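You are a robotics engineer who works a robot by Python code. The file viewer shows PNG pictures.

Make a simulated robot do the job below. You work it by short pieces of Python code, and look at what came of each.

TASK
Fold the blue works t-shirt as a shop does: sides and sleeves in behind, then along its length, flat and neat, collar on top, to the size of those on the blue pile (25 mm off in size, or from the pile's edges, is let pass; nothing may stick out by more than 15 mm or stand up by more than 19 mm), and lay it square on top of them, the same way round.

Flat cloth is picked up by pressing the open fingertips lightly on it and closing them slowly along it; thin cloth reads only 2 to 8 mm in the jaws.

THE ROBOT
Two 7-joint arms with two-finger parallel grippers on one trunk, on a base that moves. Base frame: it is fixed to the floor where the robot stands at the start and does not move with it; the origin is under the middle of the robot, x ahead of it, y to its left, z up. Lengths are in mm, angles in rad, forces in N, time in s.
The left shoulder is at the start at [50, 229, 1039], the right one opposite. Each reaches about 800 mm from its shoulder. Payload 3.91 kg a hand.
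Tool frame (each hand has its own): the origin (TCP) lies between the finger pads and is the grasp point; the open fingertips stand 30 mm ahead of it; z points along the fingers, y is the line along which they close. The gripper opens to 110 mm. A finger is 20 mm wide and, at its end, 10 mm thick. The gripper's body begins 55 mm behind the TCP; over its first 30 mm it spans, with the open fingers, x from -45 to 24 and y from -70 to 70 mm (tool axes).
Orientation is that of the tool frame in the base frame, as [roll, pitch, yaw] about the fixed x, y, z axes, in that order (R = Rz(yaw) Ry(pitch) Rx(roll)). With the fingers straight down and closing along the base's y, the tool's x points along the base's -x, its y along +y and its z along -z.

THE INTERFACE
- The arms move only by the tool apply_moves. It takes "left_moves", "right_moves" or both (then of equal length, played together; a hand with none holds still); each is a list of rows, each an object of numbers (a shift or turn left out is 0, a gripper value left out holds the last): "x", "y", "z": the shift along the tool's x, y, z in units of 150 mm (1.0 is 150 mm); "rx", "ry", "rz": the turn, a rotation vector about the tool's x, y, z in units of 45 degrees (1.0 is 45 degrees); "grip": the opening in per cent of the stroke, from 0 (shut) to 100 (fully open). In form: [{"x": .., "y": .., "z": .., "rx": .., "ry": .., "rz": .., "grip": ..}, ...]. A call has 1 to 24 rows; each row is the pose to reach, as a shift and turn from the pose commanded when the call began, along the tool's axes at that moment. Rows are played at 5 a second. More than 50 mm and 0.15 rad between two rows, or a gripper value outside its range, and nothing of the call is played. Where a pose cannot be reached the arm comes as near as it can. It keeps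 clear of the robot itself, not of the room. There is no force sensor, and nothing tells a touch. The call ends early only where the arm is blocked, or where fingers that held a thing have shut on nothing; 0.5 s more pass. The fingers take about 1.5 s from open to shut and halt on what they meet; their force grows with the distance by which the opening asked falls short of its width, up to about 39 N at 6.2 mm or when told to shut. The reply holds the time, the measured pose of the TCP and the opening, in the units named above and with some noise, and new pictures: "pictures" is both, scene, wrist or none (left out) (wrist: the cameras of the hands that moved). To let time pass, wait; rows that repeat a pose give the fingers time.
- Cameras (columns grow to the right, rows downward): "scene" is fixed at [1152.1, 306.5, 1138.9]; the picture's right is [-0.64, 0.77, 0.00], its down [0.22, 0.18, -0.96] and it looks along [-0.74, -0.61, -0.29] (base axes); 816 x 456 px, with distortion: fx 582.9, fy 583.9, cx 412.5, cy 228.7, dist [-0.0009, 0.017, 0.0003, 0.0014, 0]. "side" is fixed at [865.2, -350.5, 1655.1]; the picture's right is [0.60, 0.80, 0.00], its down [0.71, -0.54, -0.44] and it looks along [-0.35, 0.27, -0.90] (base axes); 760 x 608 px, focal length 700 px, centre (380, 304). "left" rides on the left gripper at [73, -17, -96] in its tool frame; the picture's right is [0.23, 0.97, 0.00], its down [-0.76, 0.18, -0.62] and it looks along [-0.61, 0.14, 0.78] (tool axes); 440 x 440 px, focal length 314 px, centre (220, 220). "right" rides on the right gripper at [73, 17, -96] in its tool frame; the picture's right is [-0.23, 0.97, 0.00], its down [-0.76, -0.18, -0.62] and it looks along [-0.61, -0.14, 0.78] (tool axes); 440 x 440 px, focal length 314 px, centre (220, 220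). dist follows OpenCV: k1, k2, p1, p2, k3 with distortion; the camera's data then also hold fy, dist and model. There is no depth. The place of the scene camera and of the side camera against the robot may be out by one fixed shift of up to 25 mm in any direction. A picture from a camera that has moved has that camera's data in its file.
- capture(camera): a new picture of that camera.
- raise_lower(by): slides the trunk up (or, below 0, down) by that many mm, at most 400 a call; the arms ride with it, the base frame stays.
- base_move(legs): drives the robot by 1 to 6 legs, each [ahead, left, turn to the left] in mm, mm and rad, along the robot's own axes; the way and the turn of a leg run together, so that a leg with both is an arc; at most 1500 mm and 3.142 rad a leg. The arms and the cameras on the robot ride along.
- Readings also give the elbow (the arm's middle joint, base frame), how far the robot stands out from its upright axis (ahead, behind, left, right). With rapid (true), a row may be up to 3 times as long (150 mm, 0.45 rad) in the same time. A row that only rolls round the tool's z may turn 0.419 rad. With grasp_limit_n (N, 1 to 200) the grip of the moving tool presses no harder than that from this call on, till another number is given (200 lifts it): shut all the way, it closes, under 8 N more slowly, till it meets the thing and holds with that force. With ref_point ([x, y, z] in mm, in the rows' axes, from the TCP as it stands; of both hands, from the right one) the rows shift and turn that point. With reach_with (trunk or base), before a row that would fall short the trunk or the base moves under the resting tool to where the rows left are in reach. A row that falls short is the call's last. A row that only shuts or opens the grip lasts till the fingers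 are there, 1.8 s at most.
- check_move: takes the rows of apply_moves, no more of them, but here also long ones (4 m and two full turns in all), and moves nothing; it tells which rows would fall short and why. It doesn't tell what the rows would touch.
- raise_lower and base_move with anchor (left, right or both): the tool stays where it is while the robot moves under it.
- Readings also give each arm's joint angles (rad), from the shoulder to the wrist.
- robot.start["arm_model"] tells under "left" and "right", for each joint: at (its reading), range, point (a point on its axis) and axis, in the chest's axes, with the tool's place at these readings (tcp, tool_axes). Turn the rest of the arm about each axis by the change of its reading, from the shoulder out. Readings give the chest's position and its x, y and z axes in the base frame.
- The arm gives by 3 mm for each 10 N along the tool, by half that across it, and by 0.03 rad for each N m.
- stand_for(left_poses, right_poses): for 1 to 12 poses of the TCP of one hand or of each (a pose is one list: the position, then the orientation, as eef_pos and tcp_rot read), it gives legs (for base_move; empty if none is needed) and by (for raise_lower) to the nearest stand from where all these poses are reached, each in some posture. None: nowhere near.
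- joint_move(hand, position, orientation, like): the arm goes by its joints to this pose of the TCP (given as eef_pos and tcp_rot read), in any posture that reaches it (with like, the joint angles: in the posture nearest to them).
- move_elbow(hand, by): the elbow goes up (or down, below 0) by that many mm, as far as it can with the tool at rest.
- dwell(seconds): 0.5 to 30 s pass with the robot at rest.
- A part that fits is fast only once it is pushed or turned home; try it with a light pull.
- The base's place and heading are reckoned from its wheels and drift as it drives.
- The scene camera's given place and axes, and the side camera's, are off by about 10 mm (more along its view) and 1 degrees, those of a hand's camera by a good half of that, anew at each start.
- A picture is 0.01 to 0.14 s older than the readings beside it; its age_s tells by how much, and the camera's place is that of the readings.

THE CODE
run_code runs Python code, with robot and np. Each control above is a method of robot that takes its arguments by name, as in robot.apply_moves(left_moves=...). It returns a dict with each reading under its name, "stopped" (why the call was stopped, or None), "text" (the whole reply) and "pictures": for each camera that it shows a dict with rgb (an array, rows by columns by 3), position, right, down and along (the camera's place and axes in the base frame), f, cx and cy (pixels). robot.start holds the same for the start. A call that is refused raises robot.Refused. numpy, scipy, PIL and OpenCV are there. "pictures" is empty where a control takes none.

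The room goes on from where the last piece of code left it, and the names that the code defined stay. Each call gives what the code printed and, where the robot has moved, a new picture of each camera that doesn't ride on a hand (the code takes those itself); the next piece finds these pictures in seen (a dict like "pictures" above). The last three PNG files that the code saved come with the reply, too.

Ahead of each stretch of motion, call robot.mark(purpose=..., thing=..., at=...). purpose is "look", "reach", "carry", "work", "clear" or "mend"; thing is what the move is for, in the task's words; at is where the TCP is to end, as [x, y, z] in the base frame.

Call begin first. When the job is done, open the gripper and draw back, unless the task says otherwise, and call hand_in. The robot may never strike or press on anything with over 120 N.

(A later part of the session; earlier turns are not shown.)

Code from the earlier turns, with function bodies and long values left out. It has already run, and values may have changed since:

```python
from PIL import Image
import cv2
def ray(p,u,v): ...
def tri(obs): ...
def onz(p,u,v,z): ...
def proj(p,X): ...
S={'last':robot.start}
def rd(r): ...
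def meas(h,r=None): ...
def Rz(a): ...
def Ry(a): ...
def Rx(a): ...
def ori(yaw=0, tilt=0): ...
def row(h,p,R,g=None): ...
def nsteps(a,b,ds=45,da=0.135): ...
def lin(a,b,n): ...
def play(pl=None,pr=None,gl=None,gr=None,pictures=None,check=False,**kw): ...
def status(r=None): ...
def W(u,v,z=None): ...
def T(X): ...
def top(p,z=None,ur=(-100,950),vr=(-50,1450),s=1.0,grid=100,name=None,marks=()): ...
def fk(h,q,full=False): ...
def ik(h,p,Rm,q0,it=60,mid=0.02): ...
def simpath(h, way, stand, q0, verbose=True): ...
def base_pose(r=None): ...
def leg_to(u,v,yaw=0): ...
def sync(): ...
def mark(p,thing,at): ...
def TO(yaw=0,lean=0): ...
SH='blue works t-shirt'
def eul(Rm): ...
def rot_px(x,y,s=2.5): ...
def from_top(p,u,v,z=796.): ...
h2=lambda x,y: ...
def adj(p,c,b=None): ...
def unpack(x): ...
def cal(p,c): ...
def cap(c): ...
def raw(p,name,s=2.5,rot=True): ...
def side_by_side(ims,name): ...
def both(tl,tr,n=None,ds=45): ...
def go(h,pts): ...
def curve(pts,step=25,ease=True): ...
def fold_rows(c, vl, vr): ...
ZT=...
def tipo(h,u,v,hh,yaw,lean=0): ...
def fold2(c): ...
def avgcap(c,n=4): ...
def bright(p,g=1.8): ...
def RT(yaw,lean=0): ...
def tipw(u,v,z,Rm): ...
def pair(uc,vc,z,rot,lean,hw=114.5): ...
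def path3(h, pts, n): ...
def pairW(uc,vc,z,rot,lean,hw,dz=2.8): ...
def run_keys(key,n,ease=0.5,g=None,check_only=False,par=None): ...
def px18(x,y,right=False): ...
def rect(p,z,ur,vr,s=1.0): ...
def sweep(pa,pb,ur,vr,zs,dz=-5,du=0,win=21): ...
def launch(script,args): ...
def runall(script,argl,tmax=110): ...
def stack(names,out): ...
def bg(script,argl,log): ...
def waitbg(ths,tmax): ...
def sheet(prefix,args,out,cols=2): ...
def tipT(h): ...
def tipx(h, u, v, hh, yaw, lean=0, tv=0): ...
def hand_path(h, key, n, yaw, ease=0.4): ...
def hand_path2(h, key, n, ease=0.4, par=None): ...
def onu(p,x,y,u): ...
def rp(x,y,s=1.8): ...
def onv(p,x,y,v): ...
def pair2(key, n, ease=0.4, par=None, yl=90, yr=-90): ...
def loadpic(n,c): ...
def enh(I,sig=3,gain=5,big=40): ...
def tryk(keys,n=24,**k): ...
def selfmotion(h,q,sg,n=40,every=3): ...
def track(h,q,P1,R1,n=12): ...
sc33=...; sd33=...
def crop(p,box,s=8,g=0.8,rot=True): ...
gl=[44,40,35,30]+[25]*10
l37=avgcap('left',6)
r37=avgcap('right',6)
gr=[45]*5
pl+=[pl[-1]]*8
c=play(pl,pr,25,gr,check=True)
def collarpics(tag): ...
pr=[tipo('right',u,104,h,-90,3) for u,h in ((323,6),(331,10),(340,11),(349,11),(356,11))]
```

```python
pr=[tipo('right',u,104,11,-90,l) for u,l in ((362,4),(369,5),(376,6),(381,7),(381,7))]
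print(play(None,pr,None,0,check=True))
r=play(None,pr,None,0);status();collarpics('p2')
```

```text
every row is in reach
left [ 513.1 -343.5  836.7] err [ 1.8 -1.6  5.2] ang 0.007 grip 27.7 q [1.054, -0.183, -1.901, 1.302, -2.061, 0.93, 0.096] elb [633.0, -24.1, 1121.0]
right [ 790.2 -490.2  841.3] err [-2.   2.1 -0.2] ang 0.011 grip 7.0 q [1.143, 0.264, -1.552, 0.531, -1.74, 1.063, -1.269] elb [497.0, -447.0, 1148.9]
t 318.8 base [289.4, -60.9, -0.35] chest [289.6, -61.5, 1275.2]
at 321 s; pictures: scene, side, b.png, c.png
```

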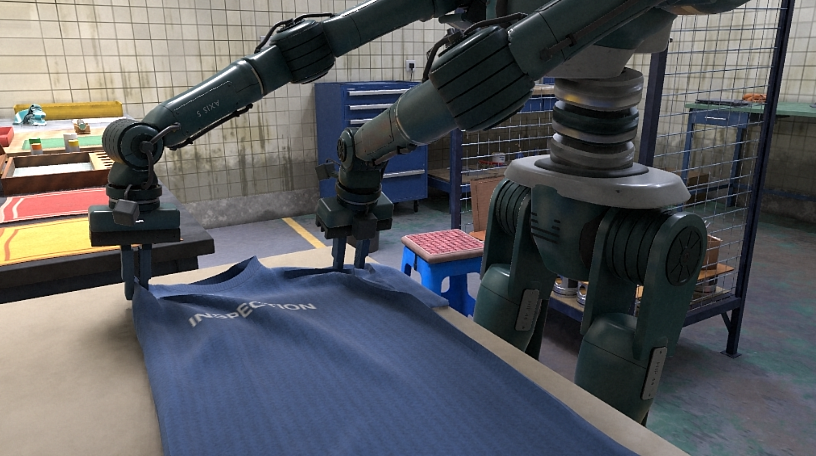

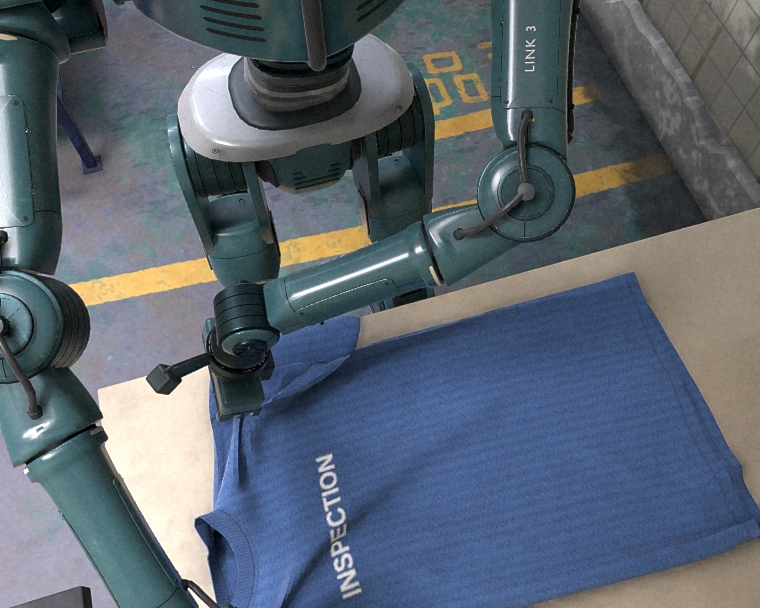

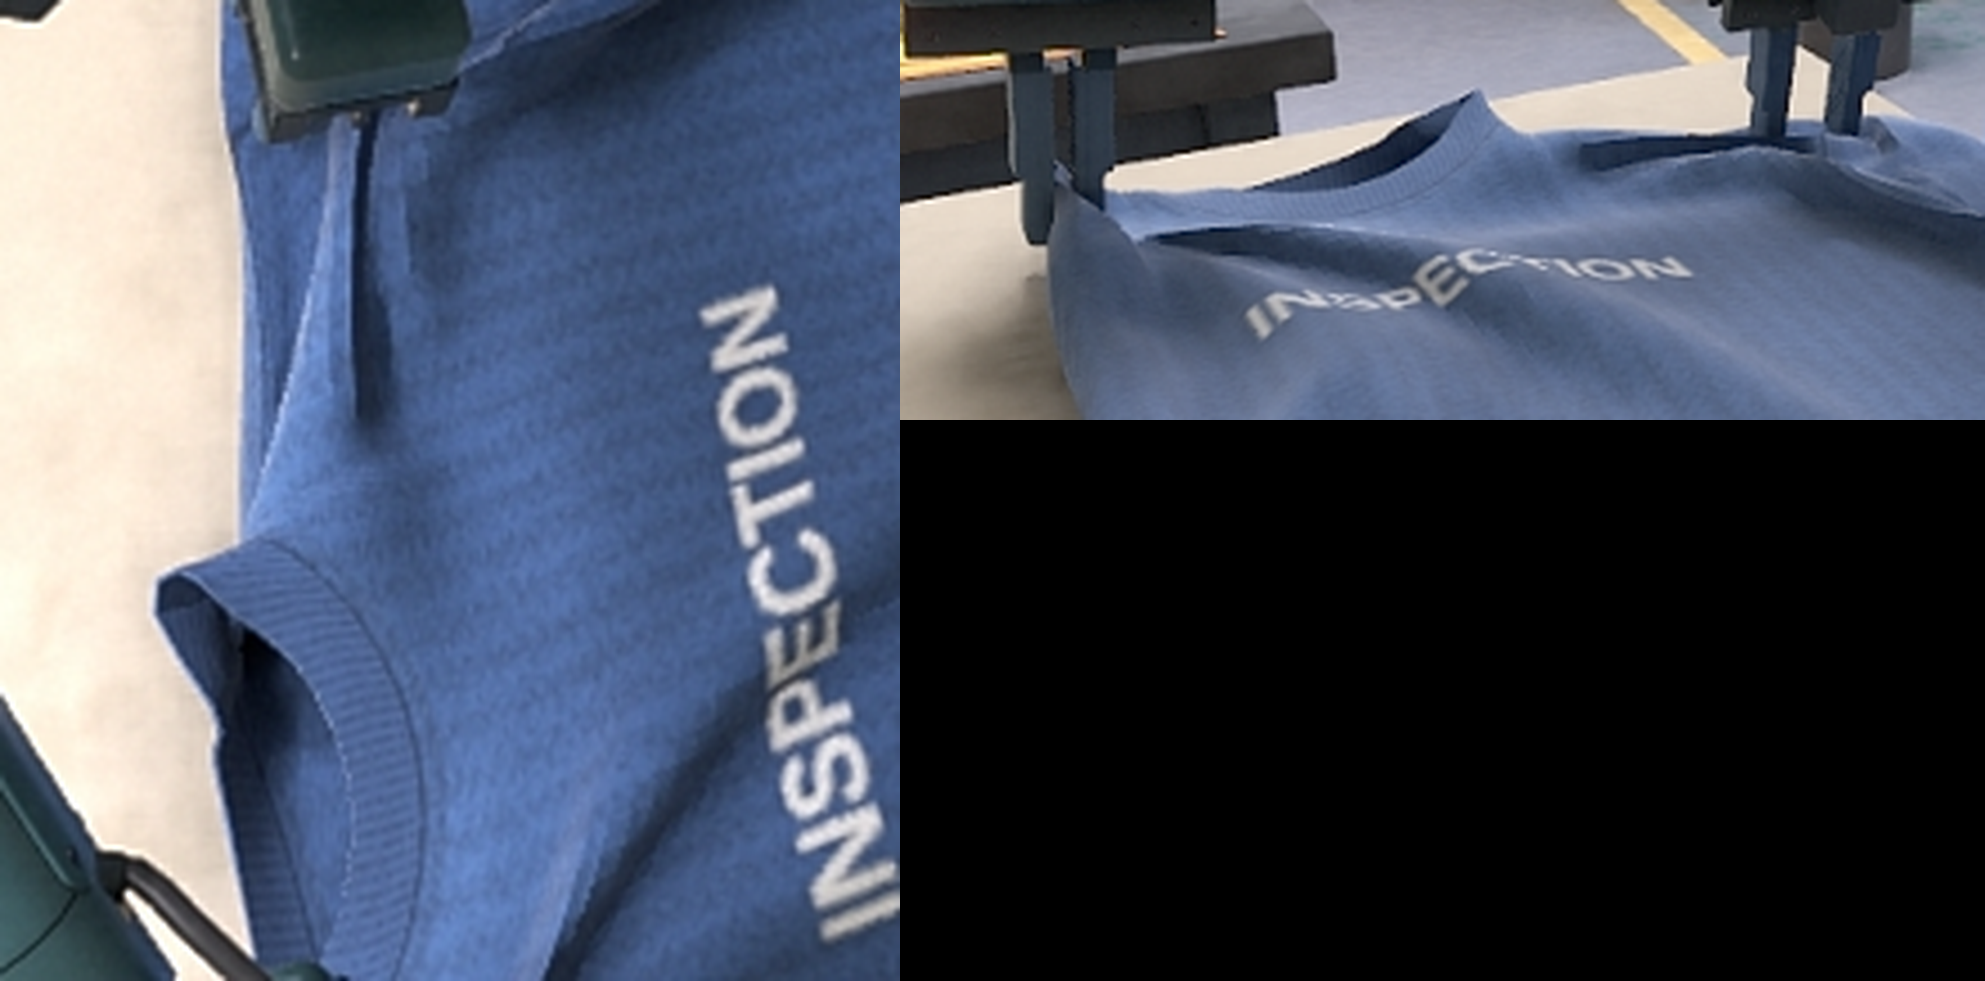

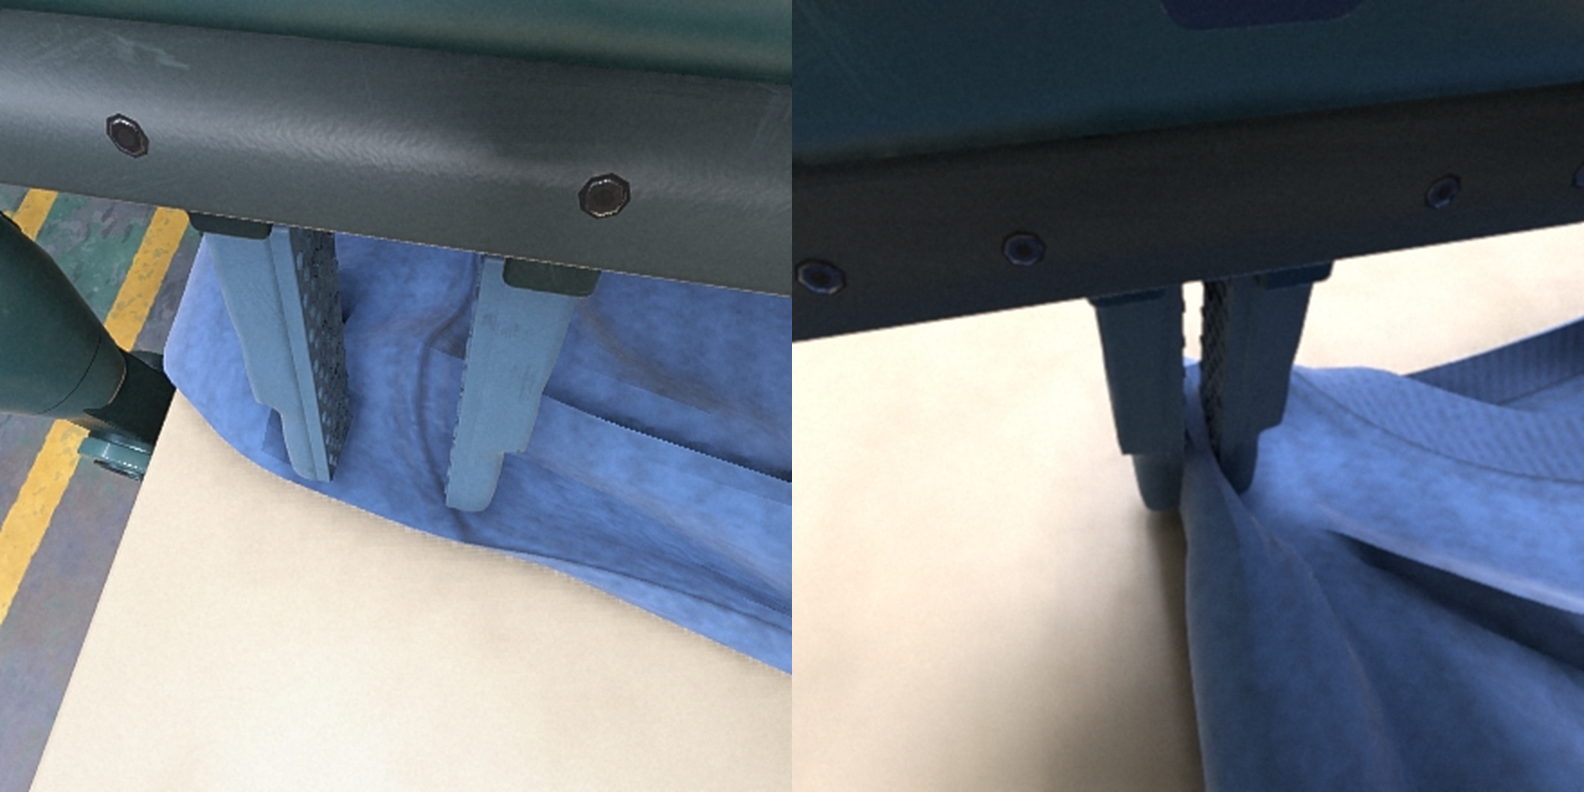

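```python
pr=[tipo('right',u,104,11,-90,l) for u,l in ((376,6),(368,5),(360,4))]
r=play(None,pr,None,0);status();collarpics('p3')
```

```text
left [ 513.  -343.5  836.7] err [ 1.7 -1.6  5.2] ang 0.007 grip 27.3 q [1.054, -0.183, -1.901, 1.302, -2.061, 0.932, 0.098] elb [633.0, -24.1, 1121.0]
right [ 773.6 -484.6  841.7] err [-0.3  1.1  0.1] ang 0.004 grip 6.6 q [1.143, 0.333, -1.569, 0.672, -1.751, 1.105, -1.189] elb [485.9, -465.9, 1151.1]
t 324.3 base [289.4, -60.9, -0.35] chest [290.0, -61.6, 1275.2]
at 325 s; pictures: scene, side, b.png, c.png
```

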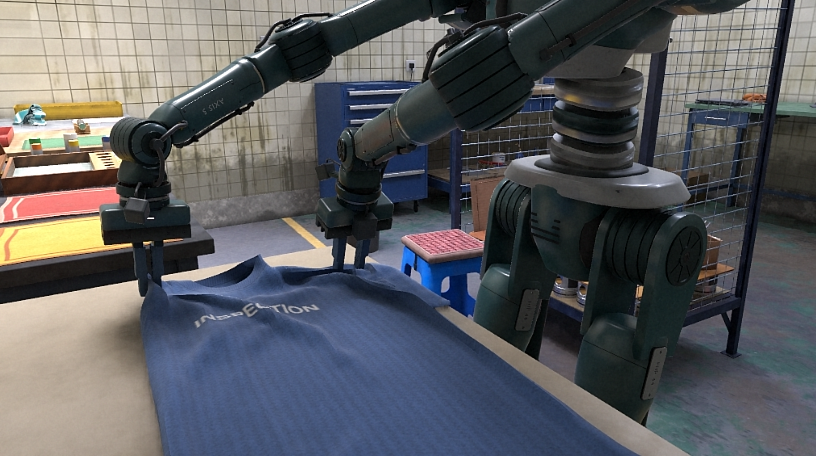

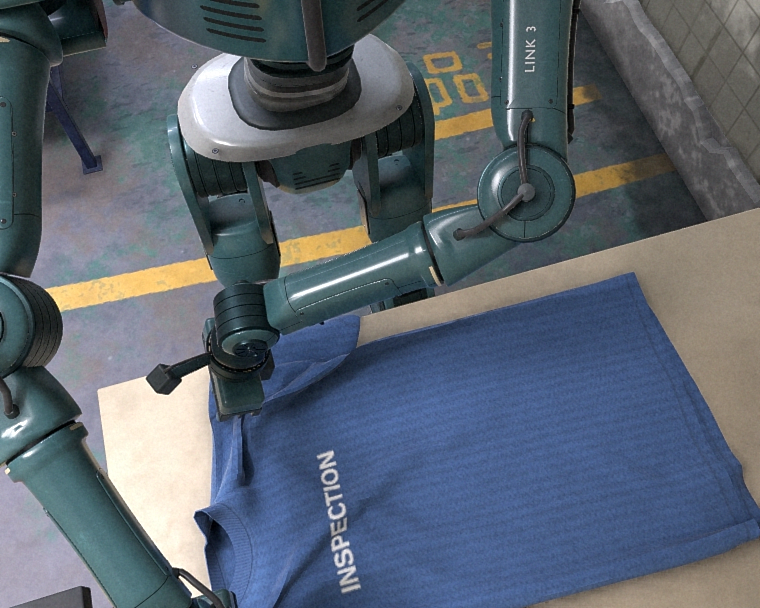

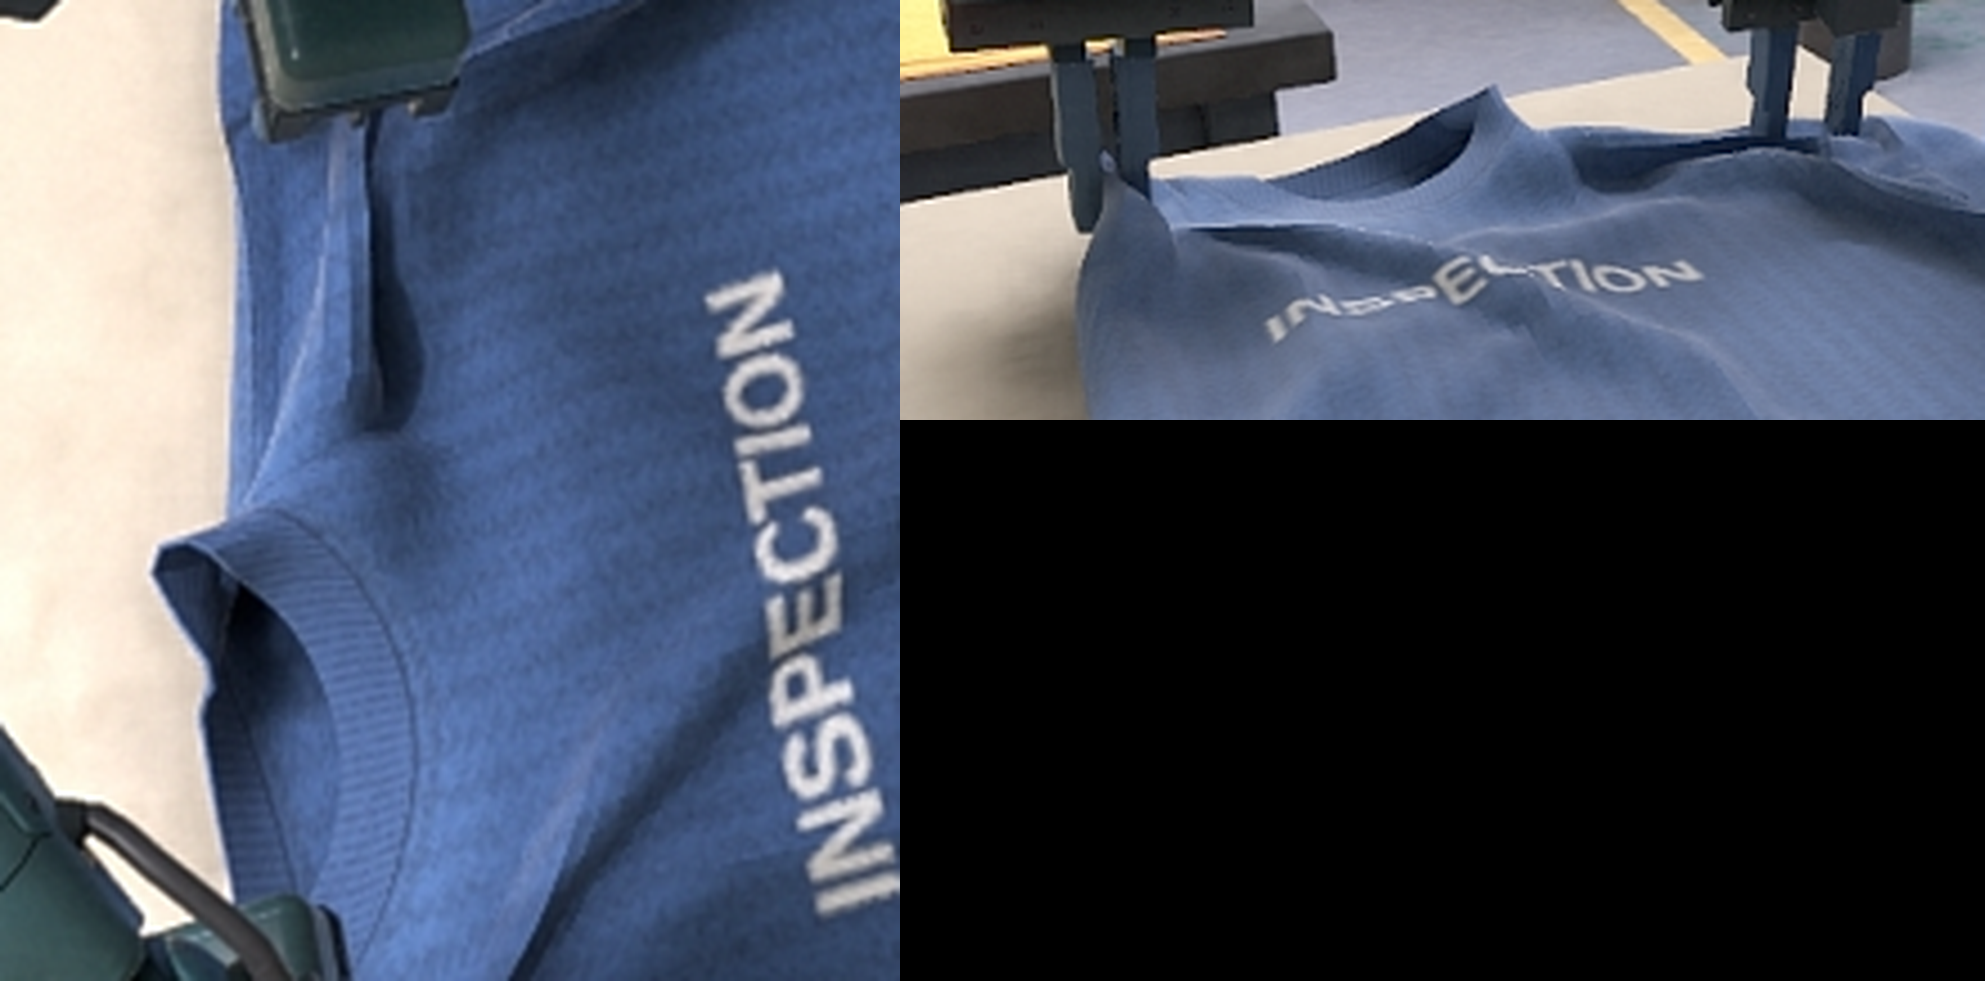

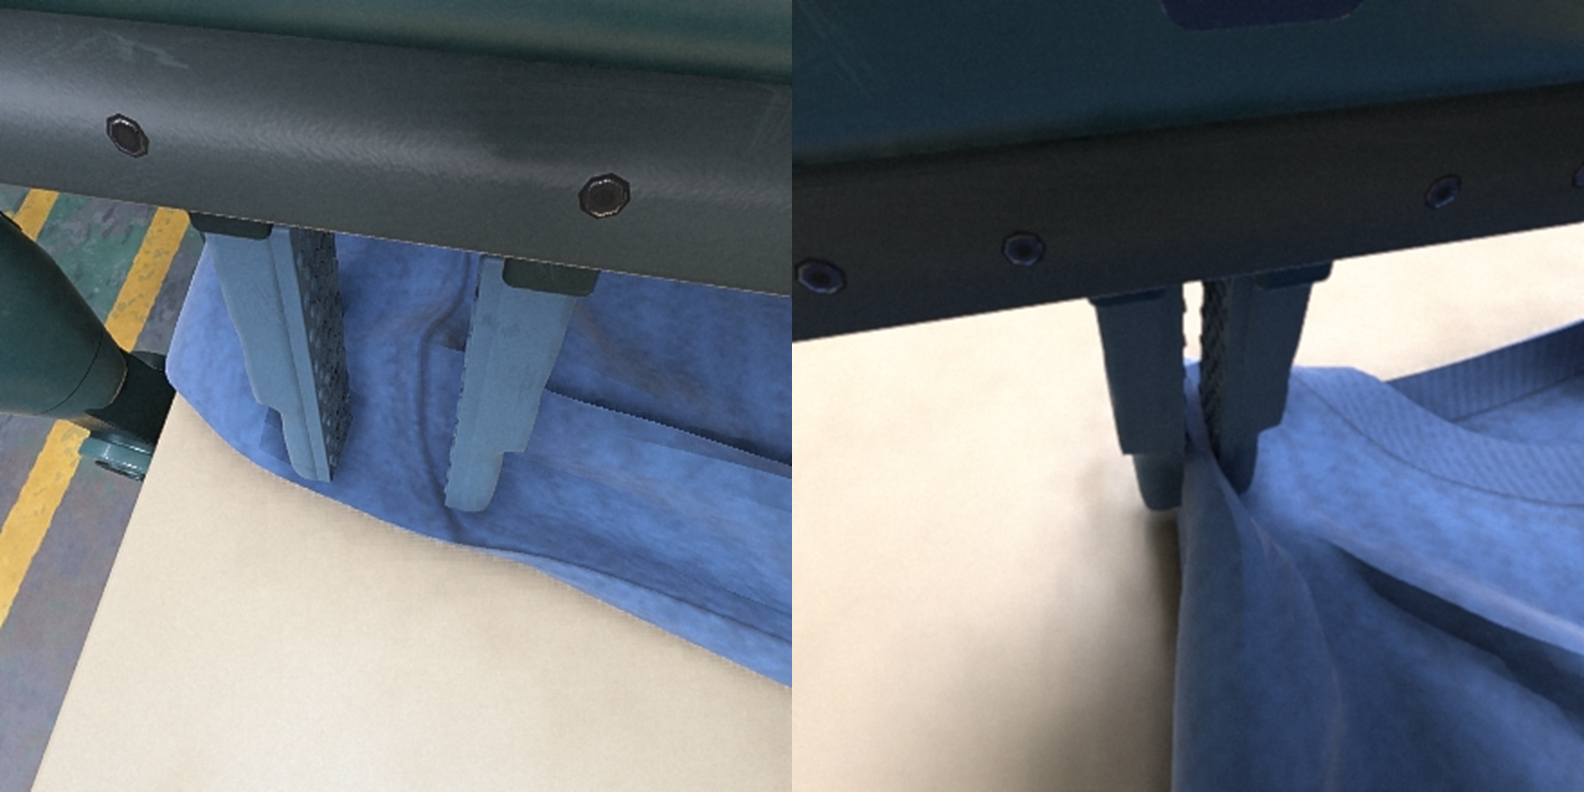

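```python
sd,sc,_,_=S['p3']
sdx=sd33;scx=sc33
side_by_side([Image.fromarray(sdx['rgb'][560:608,0:130]).resize((780,288),Image.LANCZOS),Image.fromarray(scx['rgb'][200:310,130:240]).resize((660,660),Image.LANCZOS)],'a.png')
X,e=tri([(sdx,90,587),(scx,214,240)]);print('dark table corner',T(X),e)
X,e=tri([(sd,160+210/4.5,390+690/4.5),(sc,90+(1415-900)/3.5,230+135/3.5)]);print('kink',T(X),e)
X,e=tri([(sd,160+160/4.5,390+550/4.5),(sc,90+(1495-900)/3.5,230+87/3.5)]);print('tip',T(X),e)
print(S['last']["right joints allow a turn about the tool's z of"])
```

```text
dark table corner [241.9 -23.6 836.9] [1.8, 1.8]
kink [233.3 102.5 823.3] [0.8, 0.8]
tip [197.4  99.6 838.1] [1.2, 1.2]
[4.189, -1.745]
at 325 s; pictures: a.png
```

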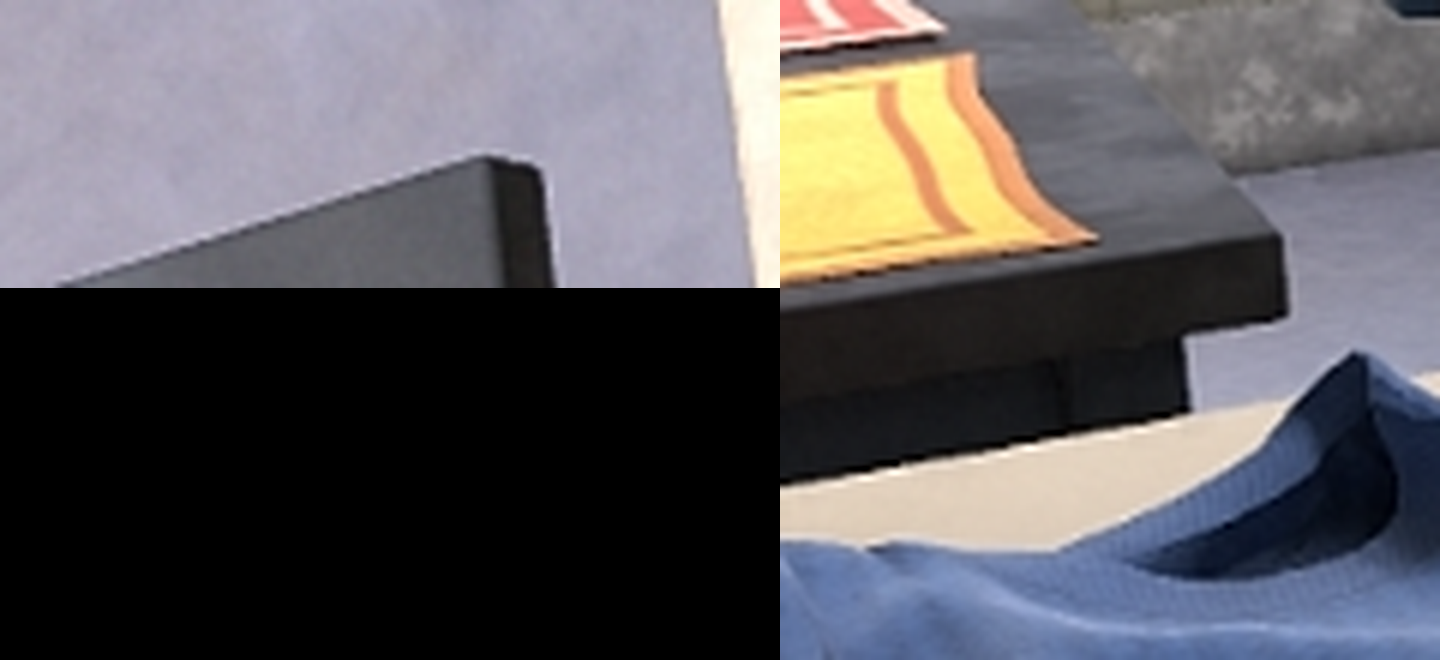

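```python
pr=[tipo('right',358,104,11,-90,4)]*2
pr+=hand_path2('right',[(358,104,11,-90,4,0),(358,102,55,-100,4,0),(340,90,90,-150,3,8),(290,75,95,-210,0,20),(235,70,75,-255,0,33),(205,72,38,-270,0,40)],22,par=[0,0.7,1.8,3,4,4.6],ease=0.0)
gr=[14,26,28,30,35,45,55,65,75,85,95]+[100]*13
from scipy.spatial.transform import Rotation as Rot
print(max(Rot.from_matrix(a[1].T@b[1]).magnitude() for a,b in zip(pr,pr[1:])))
try: print(play(None,pr,None,gr,check=True))
except Exception as e: print(e)
```

```text
0.19689073620912814
right hand would fall short: row 24 (row 24: joint 7 at its end (1 is at the shoulder); short by 4.0 mm and 1.274 rad; another posture of the arm reaches the last pose; with reach_with the robot looks for a place from which the rows are in reach)
at 325 s; pictures: scene, side
```

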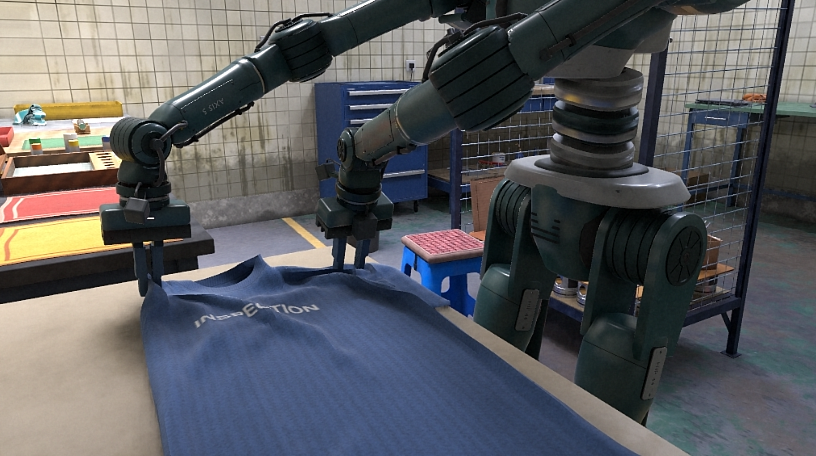

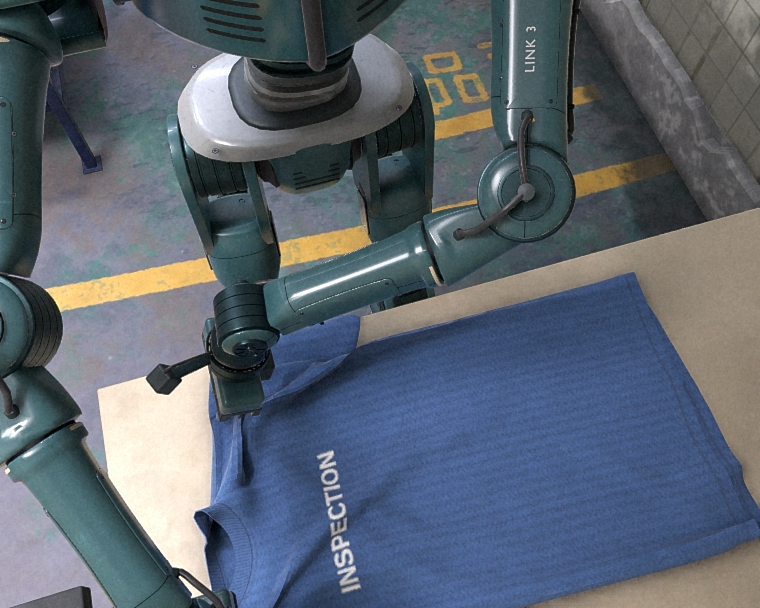

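```python
pr=[tipo('right',358,104,11,-90,4)]*2+[tipo('right',358,104,30,-90,4),tipo('right',357,102,55,-93,4)]
gr=[14,26,28,30]
t1=tipx('right',310,80,100,-185,2,15)
pr+=lin(pr[-1],t1,nsteps(pr[-1],t1,45,0.14));gr+=list(np.linspace(35,100,len(pr)-4))
c=play(None,pr,None,gr,check=True);print(len(pr),c)
if 'fall short' not in c:
    mark('look','snagged collar of the '+SH,tipx('right',205,72,40,-270,0,40)[0])
    r=play(None,pr,None,gr)
    t2=tipx('right',235,70,78,-250,0,33);t3=tipx('right',205,72,42,-270,0,40)
    pr=lin(t1,t2,nsteps(t1,t2,45,0.14));pr+=lin(t2,t3,4)
    c=play(None,pr,None,100,check=True);print(len(pr),c)
    if 'fall short' not in c:
        r=play(None,pr,None,100);status()
        r39=avgcap('right',16);raw(r39,'c.png',3.4);print(T(r39['position']))
```

```text
16 every row is in reach
13 every row is in reach
left [ 512.3 -343.4  836.8] err [ 1.  -1.5  5.3] ang 0.006 grip 27.3 q [1.054, -0.183, -1.901, 1.304, -2.061, 0.932, 0.098] elb [632.9, -24.1, 1119.8]
right [ 613.4 -481.   865.5] err [ 0.7  0.6 -0.2] ang 0.003 grip 110.0 q [0.829, 0.981, -1.323, 1.307, -1.077, 1.004, 1.504] elb [307.1, -574.9, 1151.0]
t 332.0 base [289.4, -60.9, -0.35] chest [289.6, -61.8, 1275.0]
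[188.4 -69.1 893.7]
at 332 s; pictures: scene, side, c.png
```

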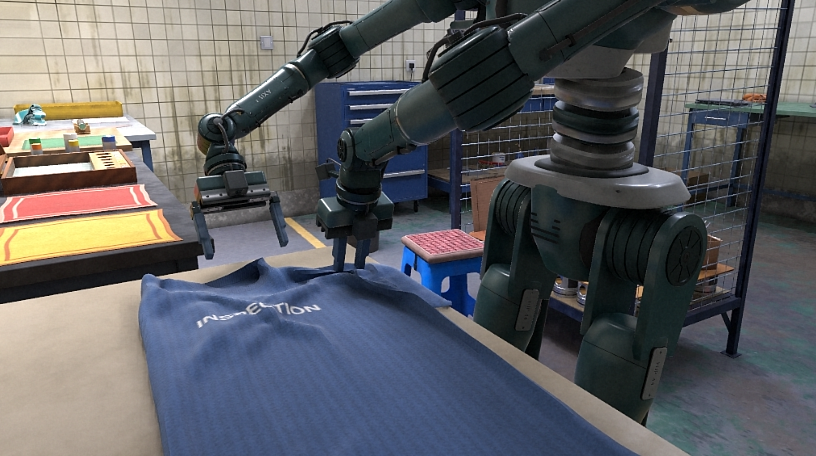

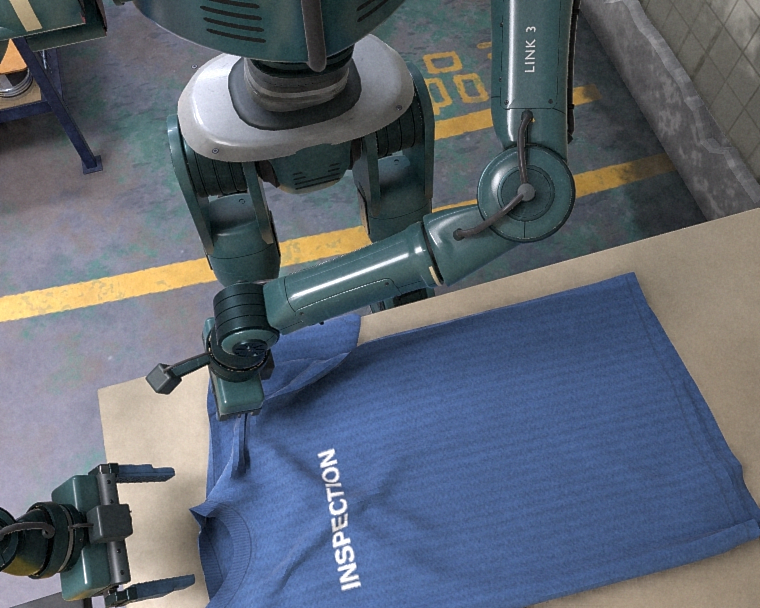

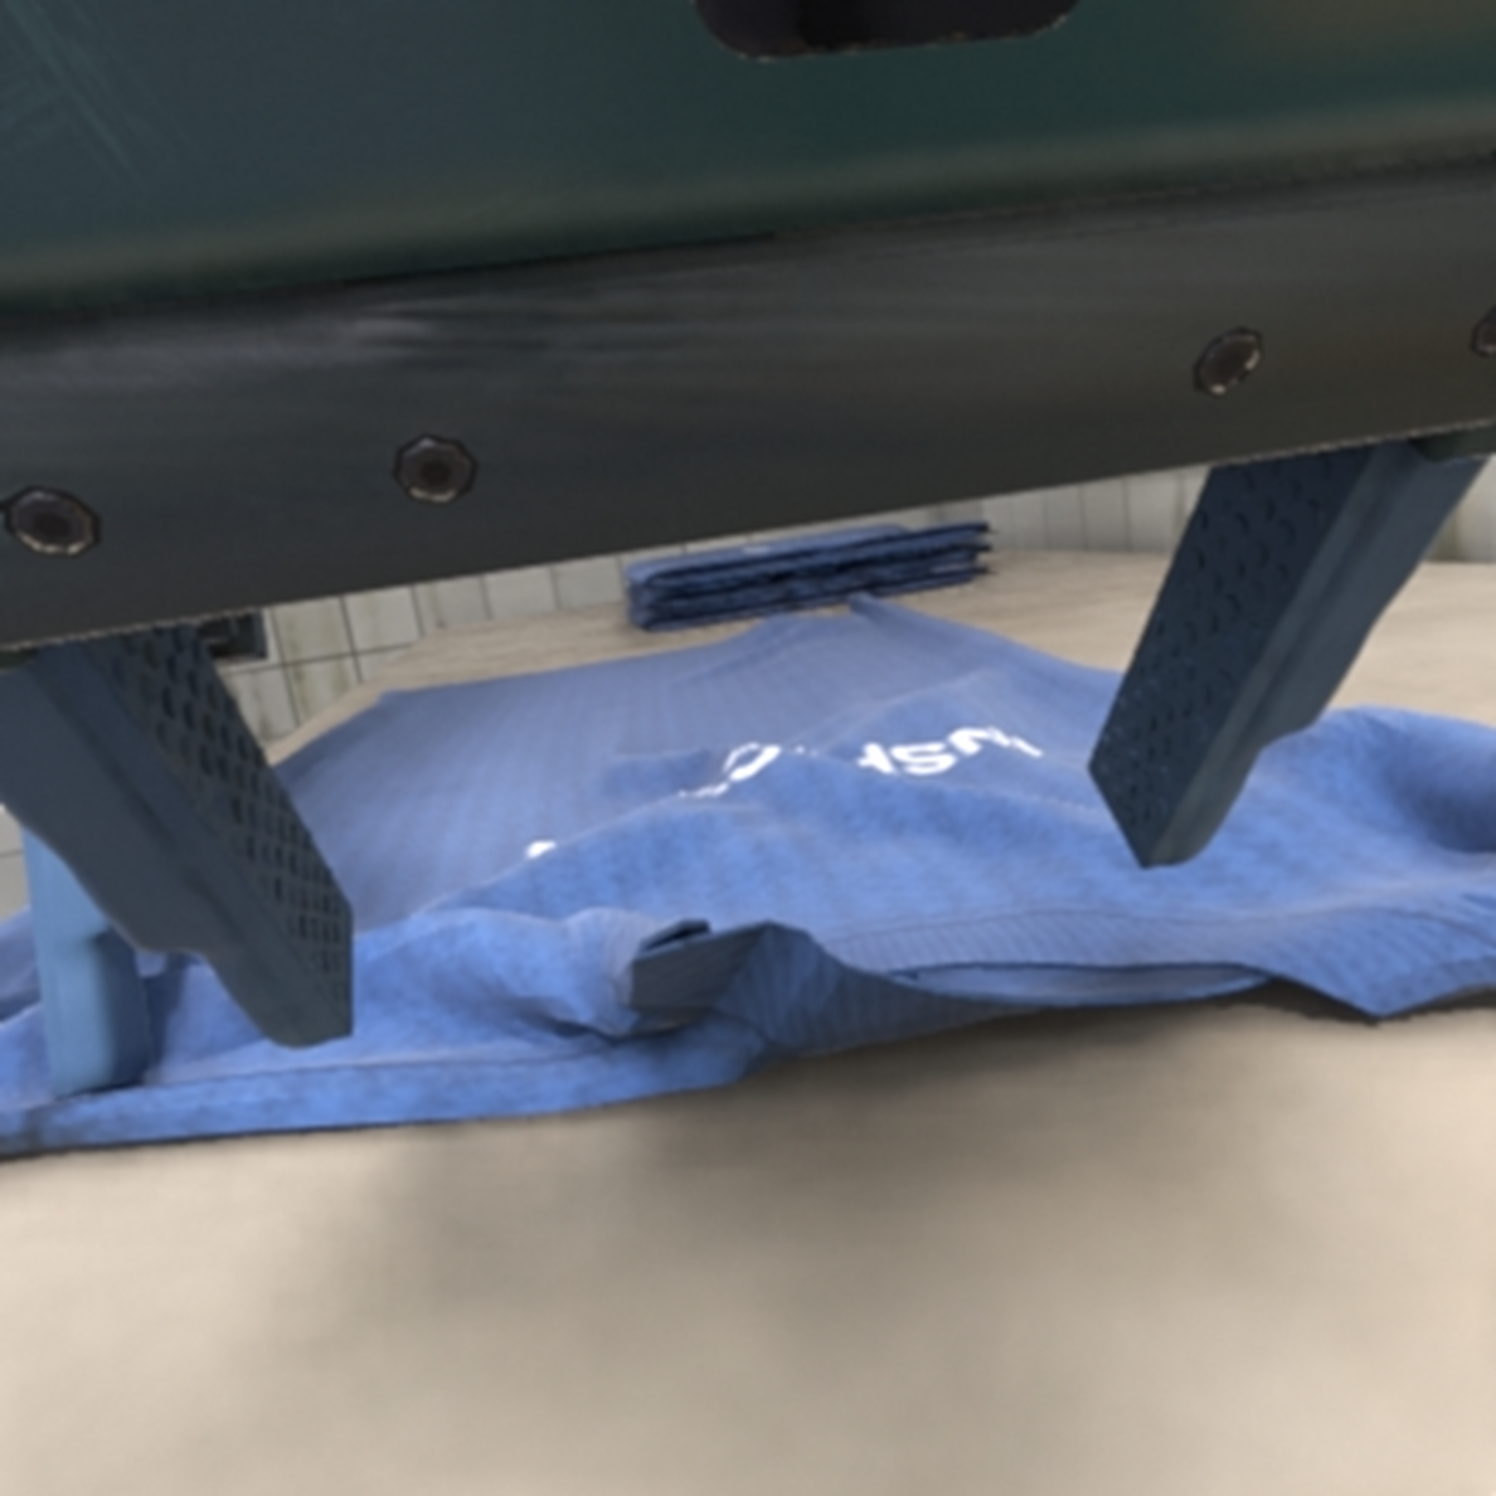

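```python
r39=avgcap('right',30)
I=crop(r39,(130,255,310,335),10,0.8);
a=np.array(I).astype(float);a=np.clip(a+1.2*(a-cv2.GaussianBlur(a,(0,0),14)),0,255);Image.fromarray(a.astype('u1')).save('a.png')
sd39=avgcap('side',8);sc39=avgcap('scene',8)
top(sd39,z=ZT+3,ur=(-30,400),vr=(40,400),s=3,grid=50,name='b.png')
Image.fromarray(np.clip((sc39['rgb'][230:350,110:460]/255.)**0.75*255,0,255).astype('u1')).resize((1750,600),Image.LANCZOS).save('c.png')
```

```text
at 332 s; pictures: a.png, b.png, c.png
```

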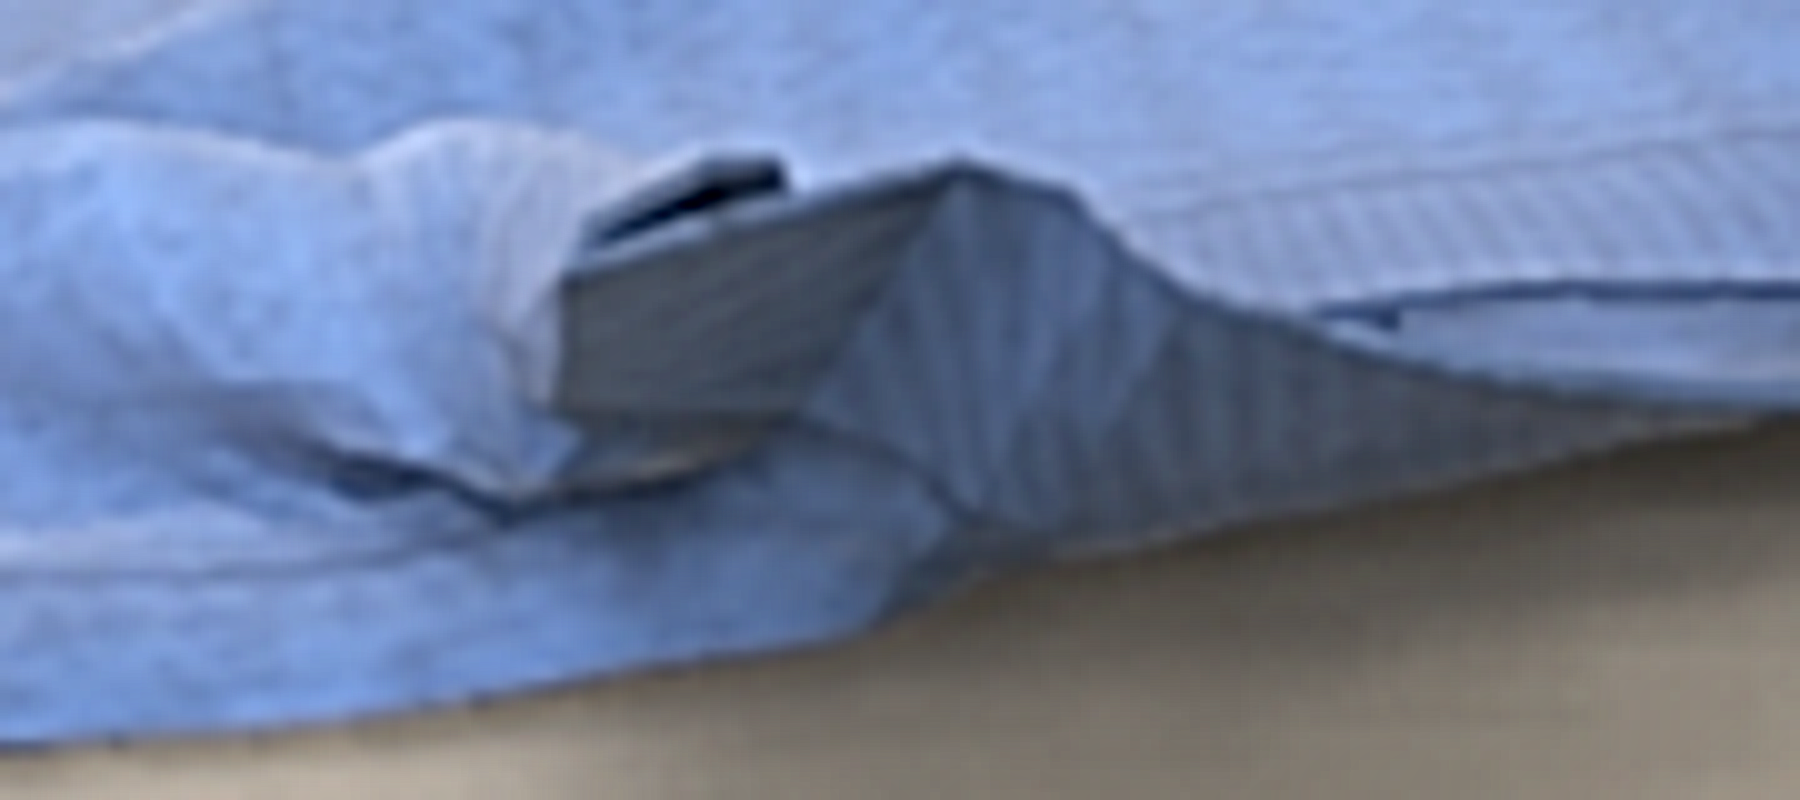

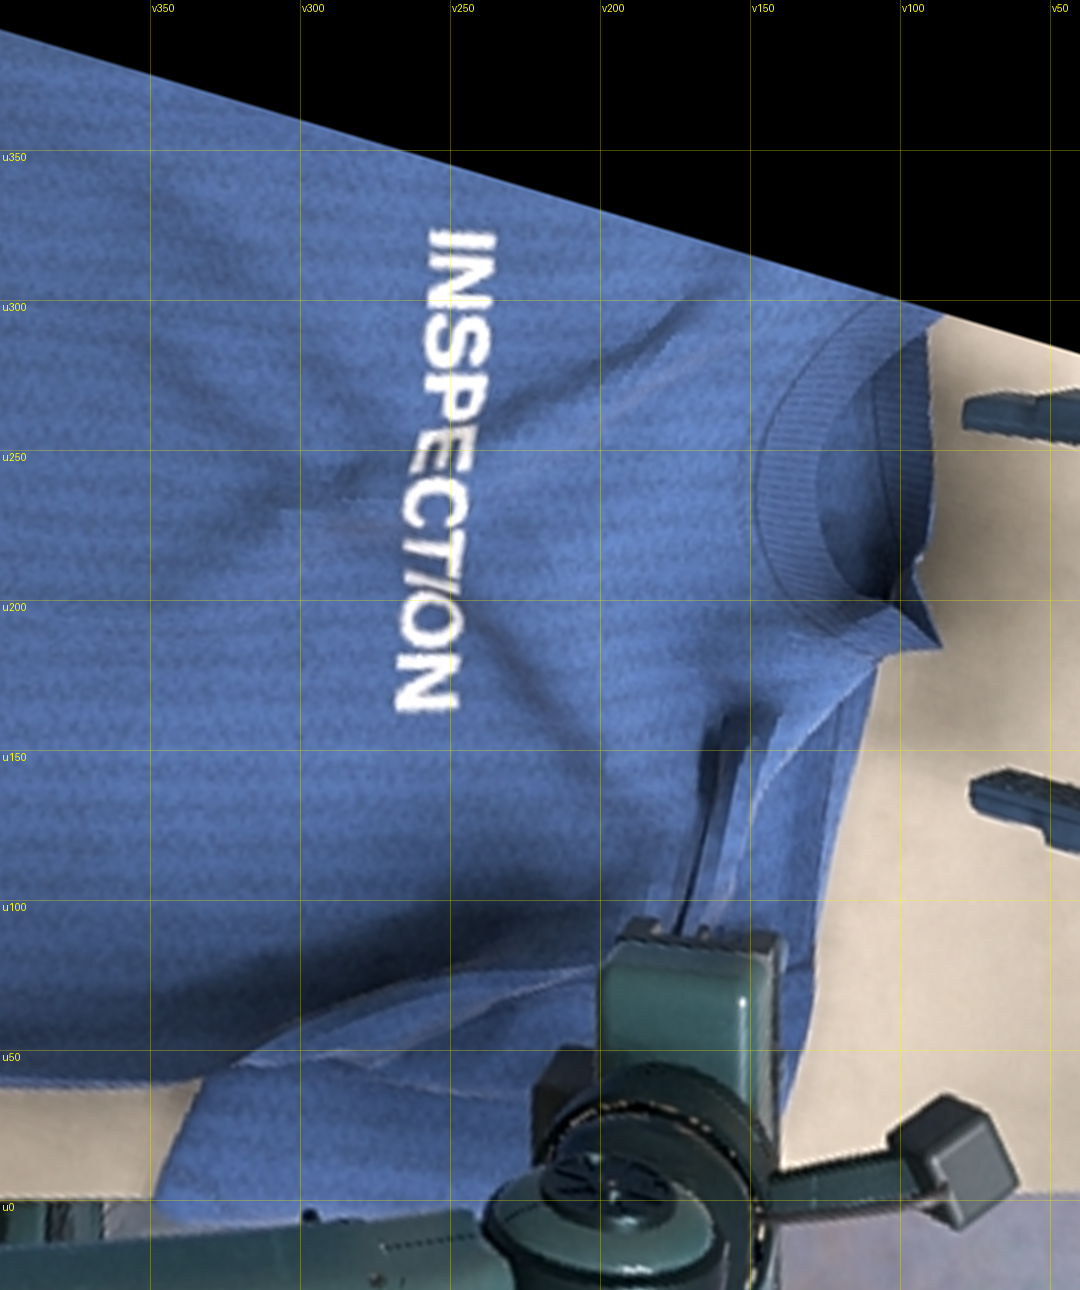

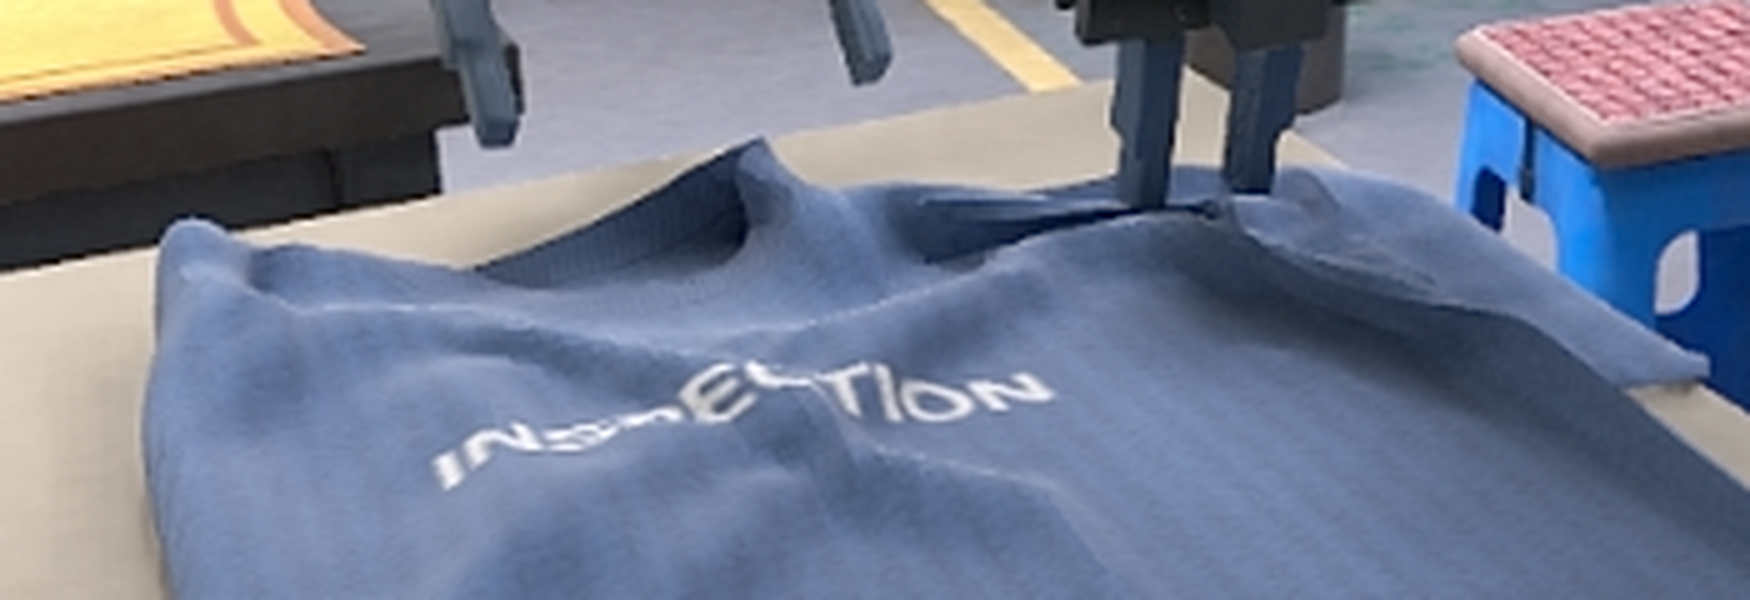

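```python
pr=hand_path2('right',[(205,72,42,-270,0,40),(230,85,55,-270,0,22),(246,98,38,-270,0,6),(247,100,12,-270,0,3),(247,100,-3,-270,0,3)],10,par=[0,1,2,2.6,3.1],ease=0.3)
gr=[90,75,60,45,35,31,31,31,31,31]
pl=hand_path2('left',[(62,140,-3,90,0,-18),(64,141,22,90,0,-18),(88,143,30,90,0,-14),(95,143,12,90,0,-12),(95,143,-3,90,0,-12)],10,par=[0,1,2,2.6,3.1],ease=0.3)
gl=[25,25,28,34,40,43,43,43,43,43]
for g1,g2 in zip([37,32,26,20,14,0,0,0],[31,27,23,19,14,0,0,0]):
    pl.append(tipx('left',95+(47-max(g1*1.1,5))/2,143,-3,90,0,-12));gl.append(g1)
    pr.append(tipx('right',247-(34-max(g2*1.1,4))/2,100,-3,-270,0,3));gr.append(g2)
c=play(pl,pr,gl,gr,check=True);print(c)
```

```text
every row is in reach
at 332 s; pictures: scene, side
```

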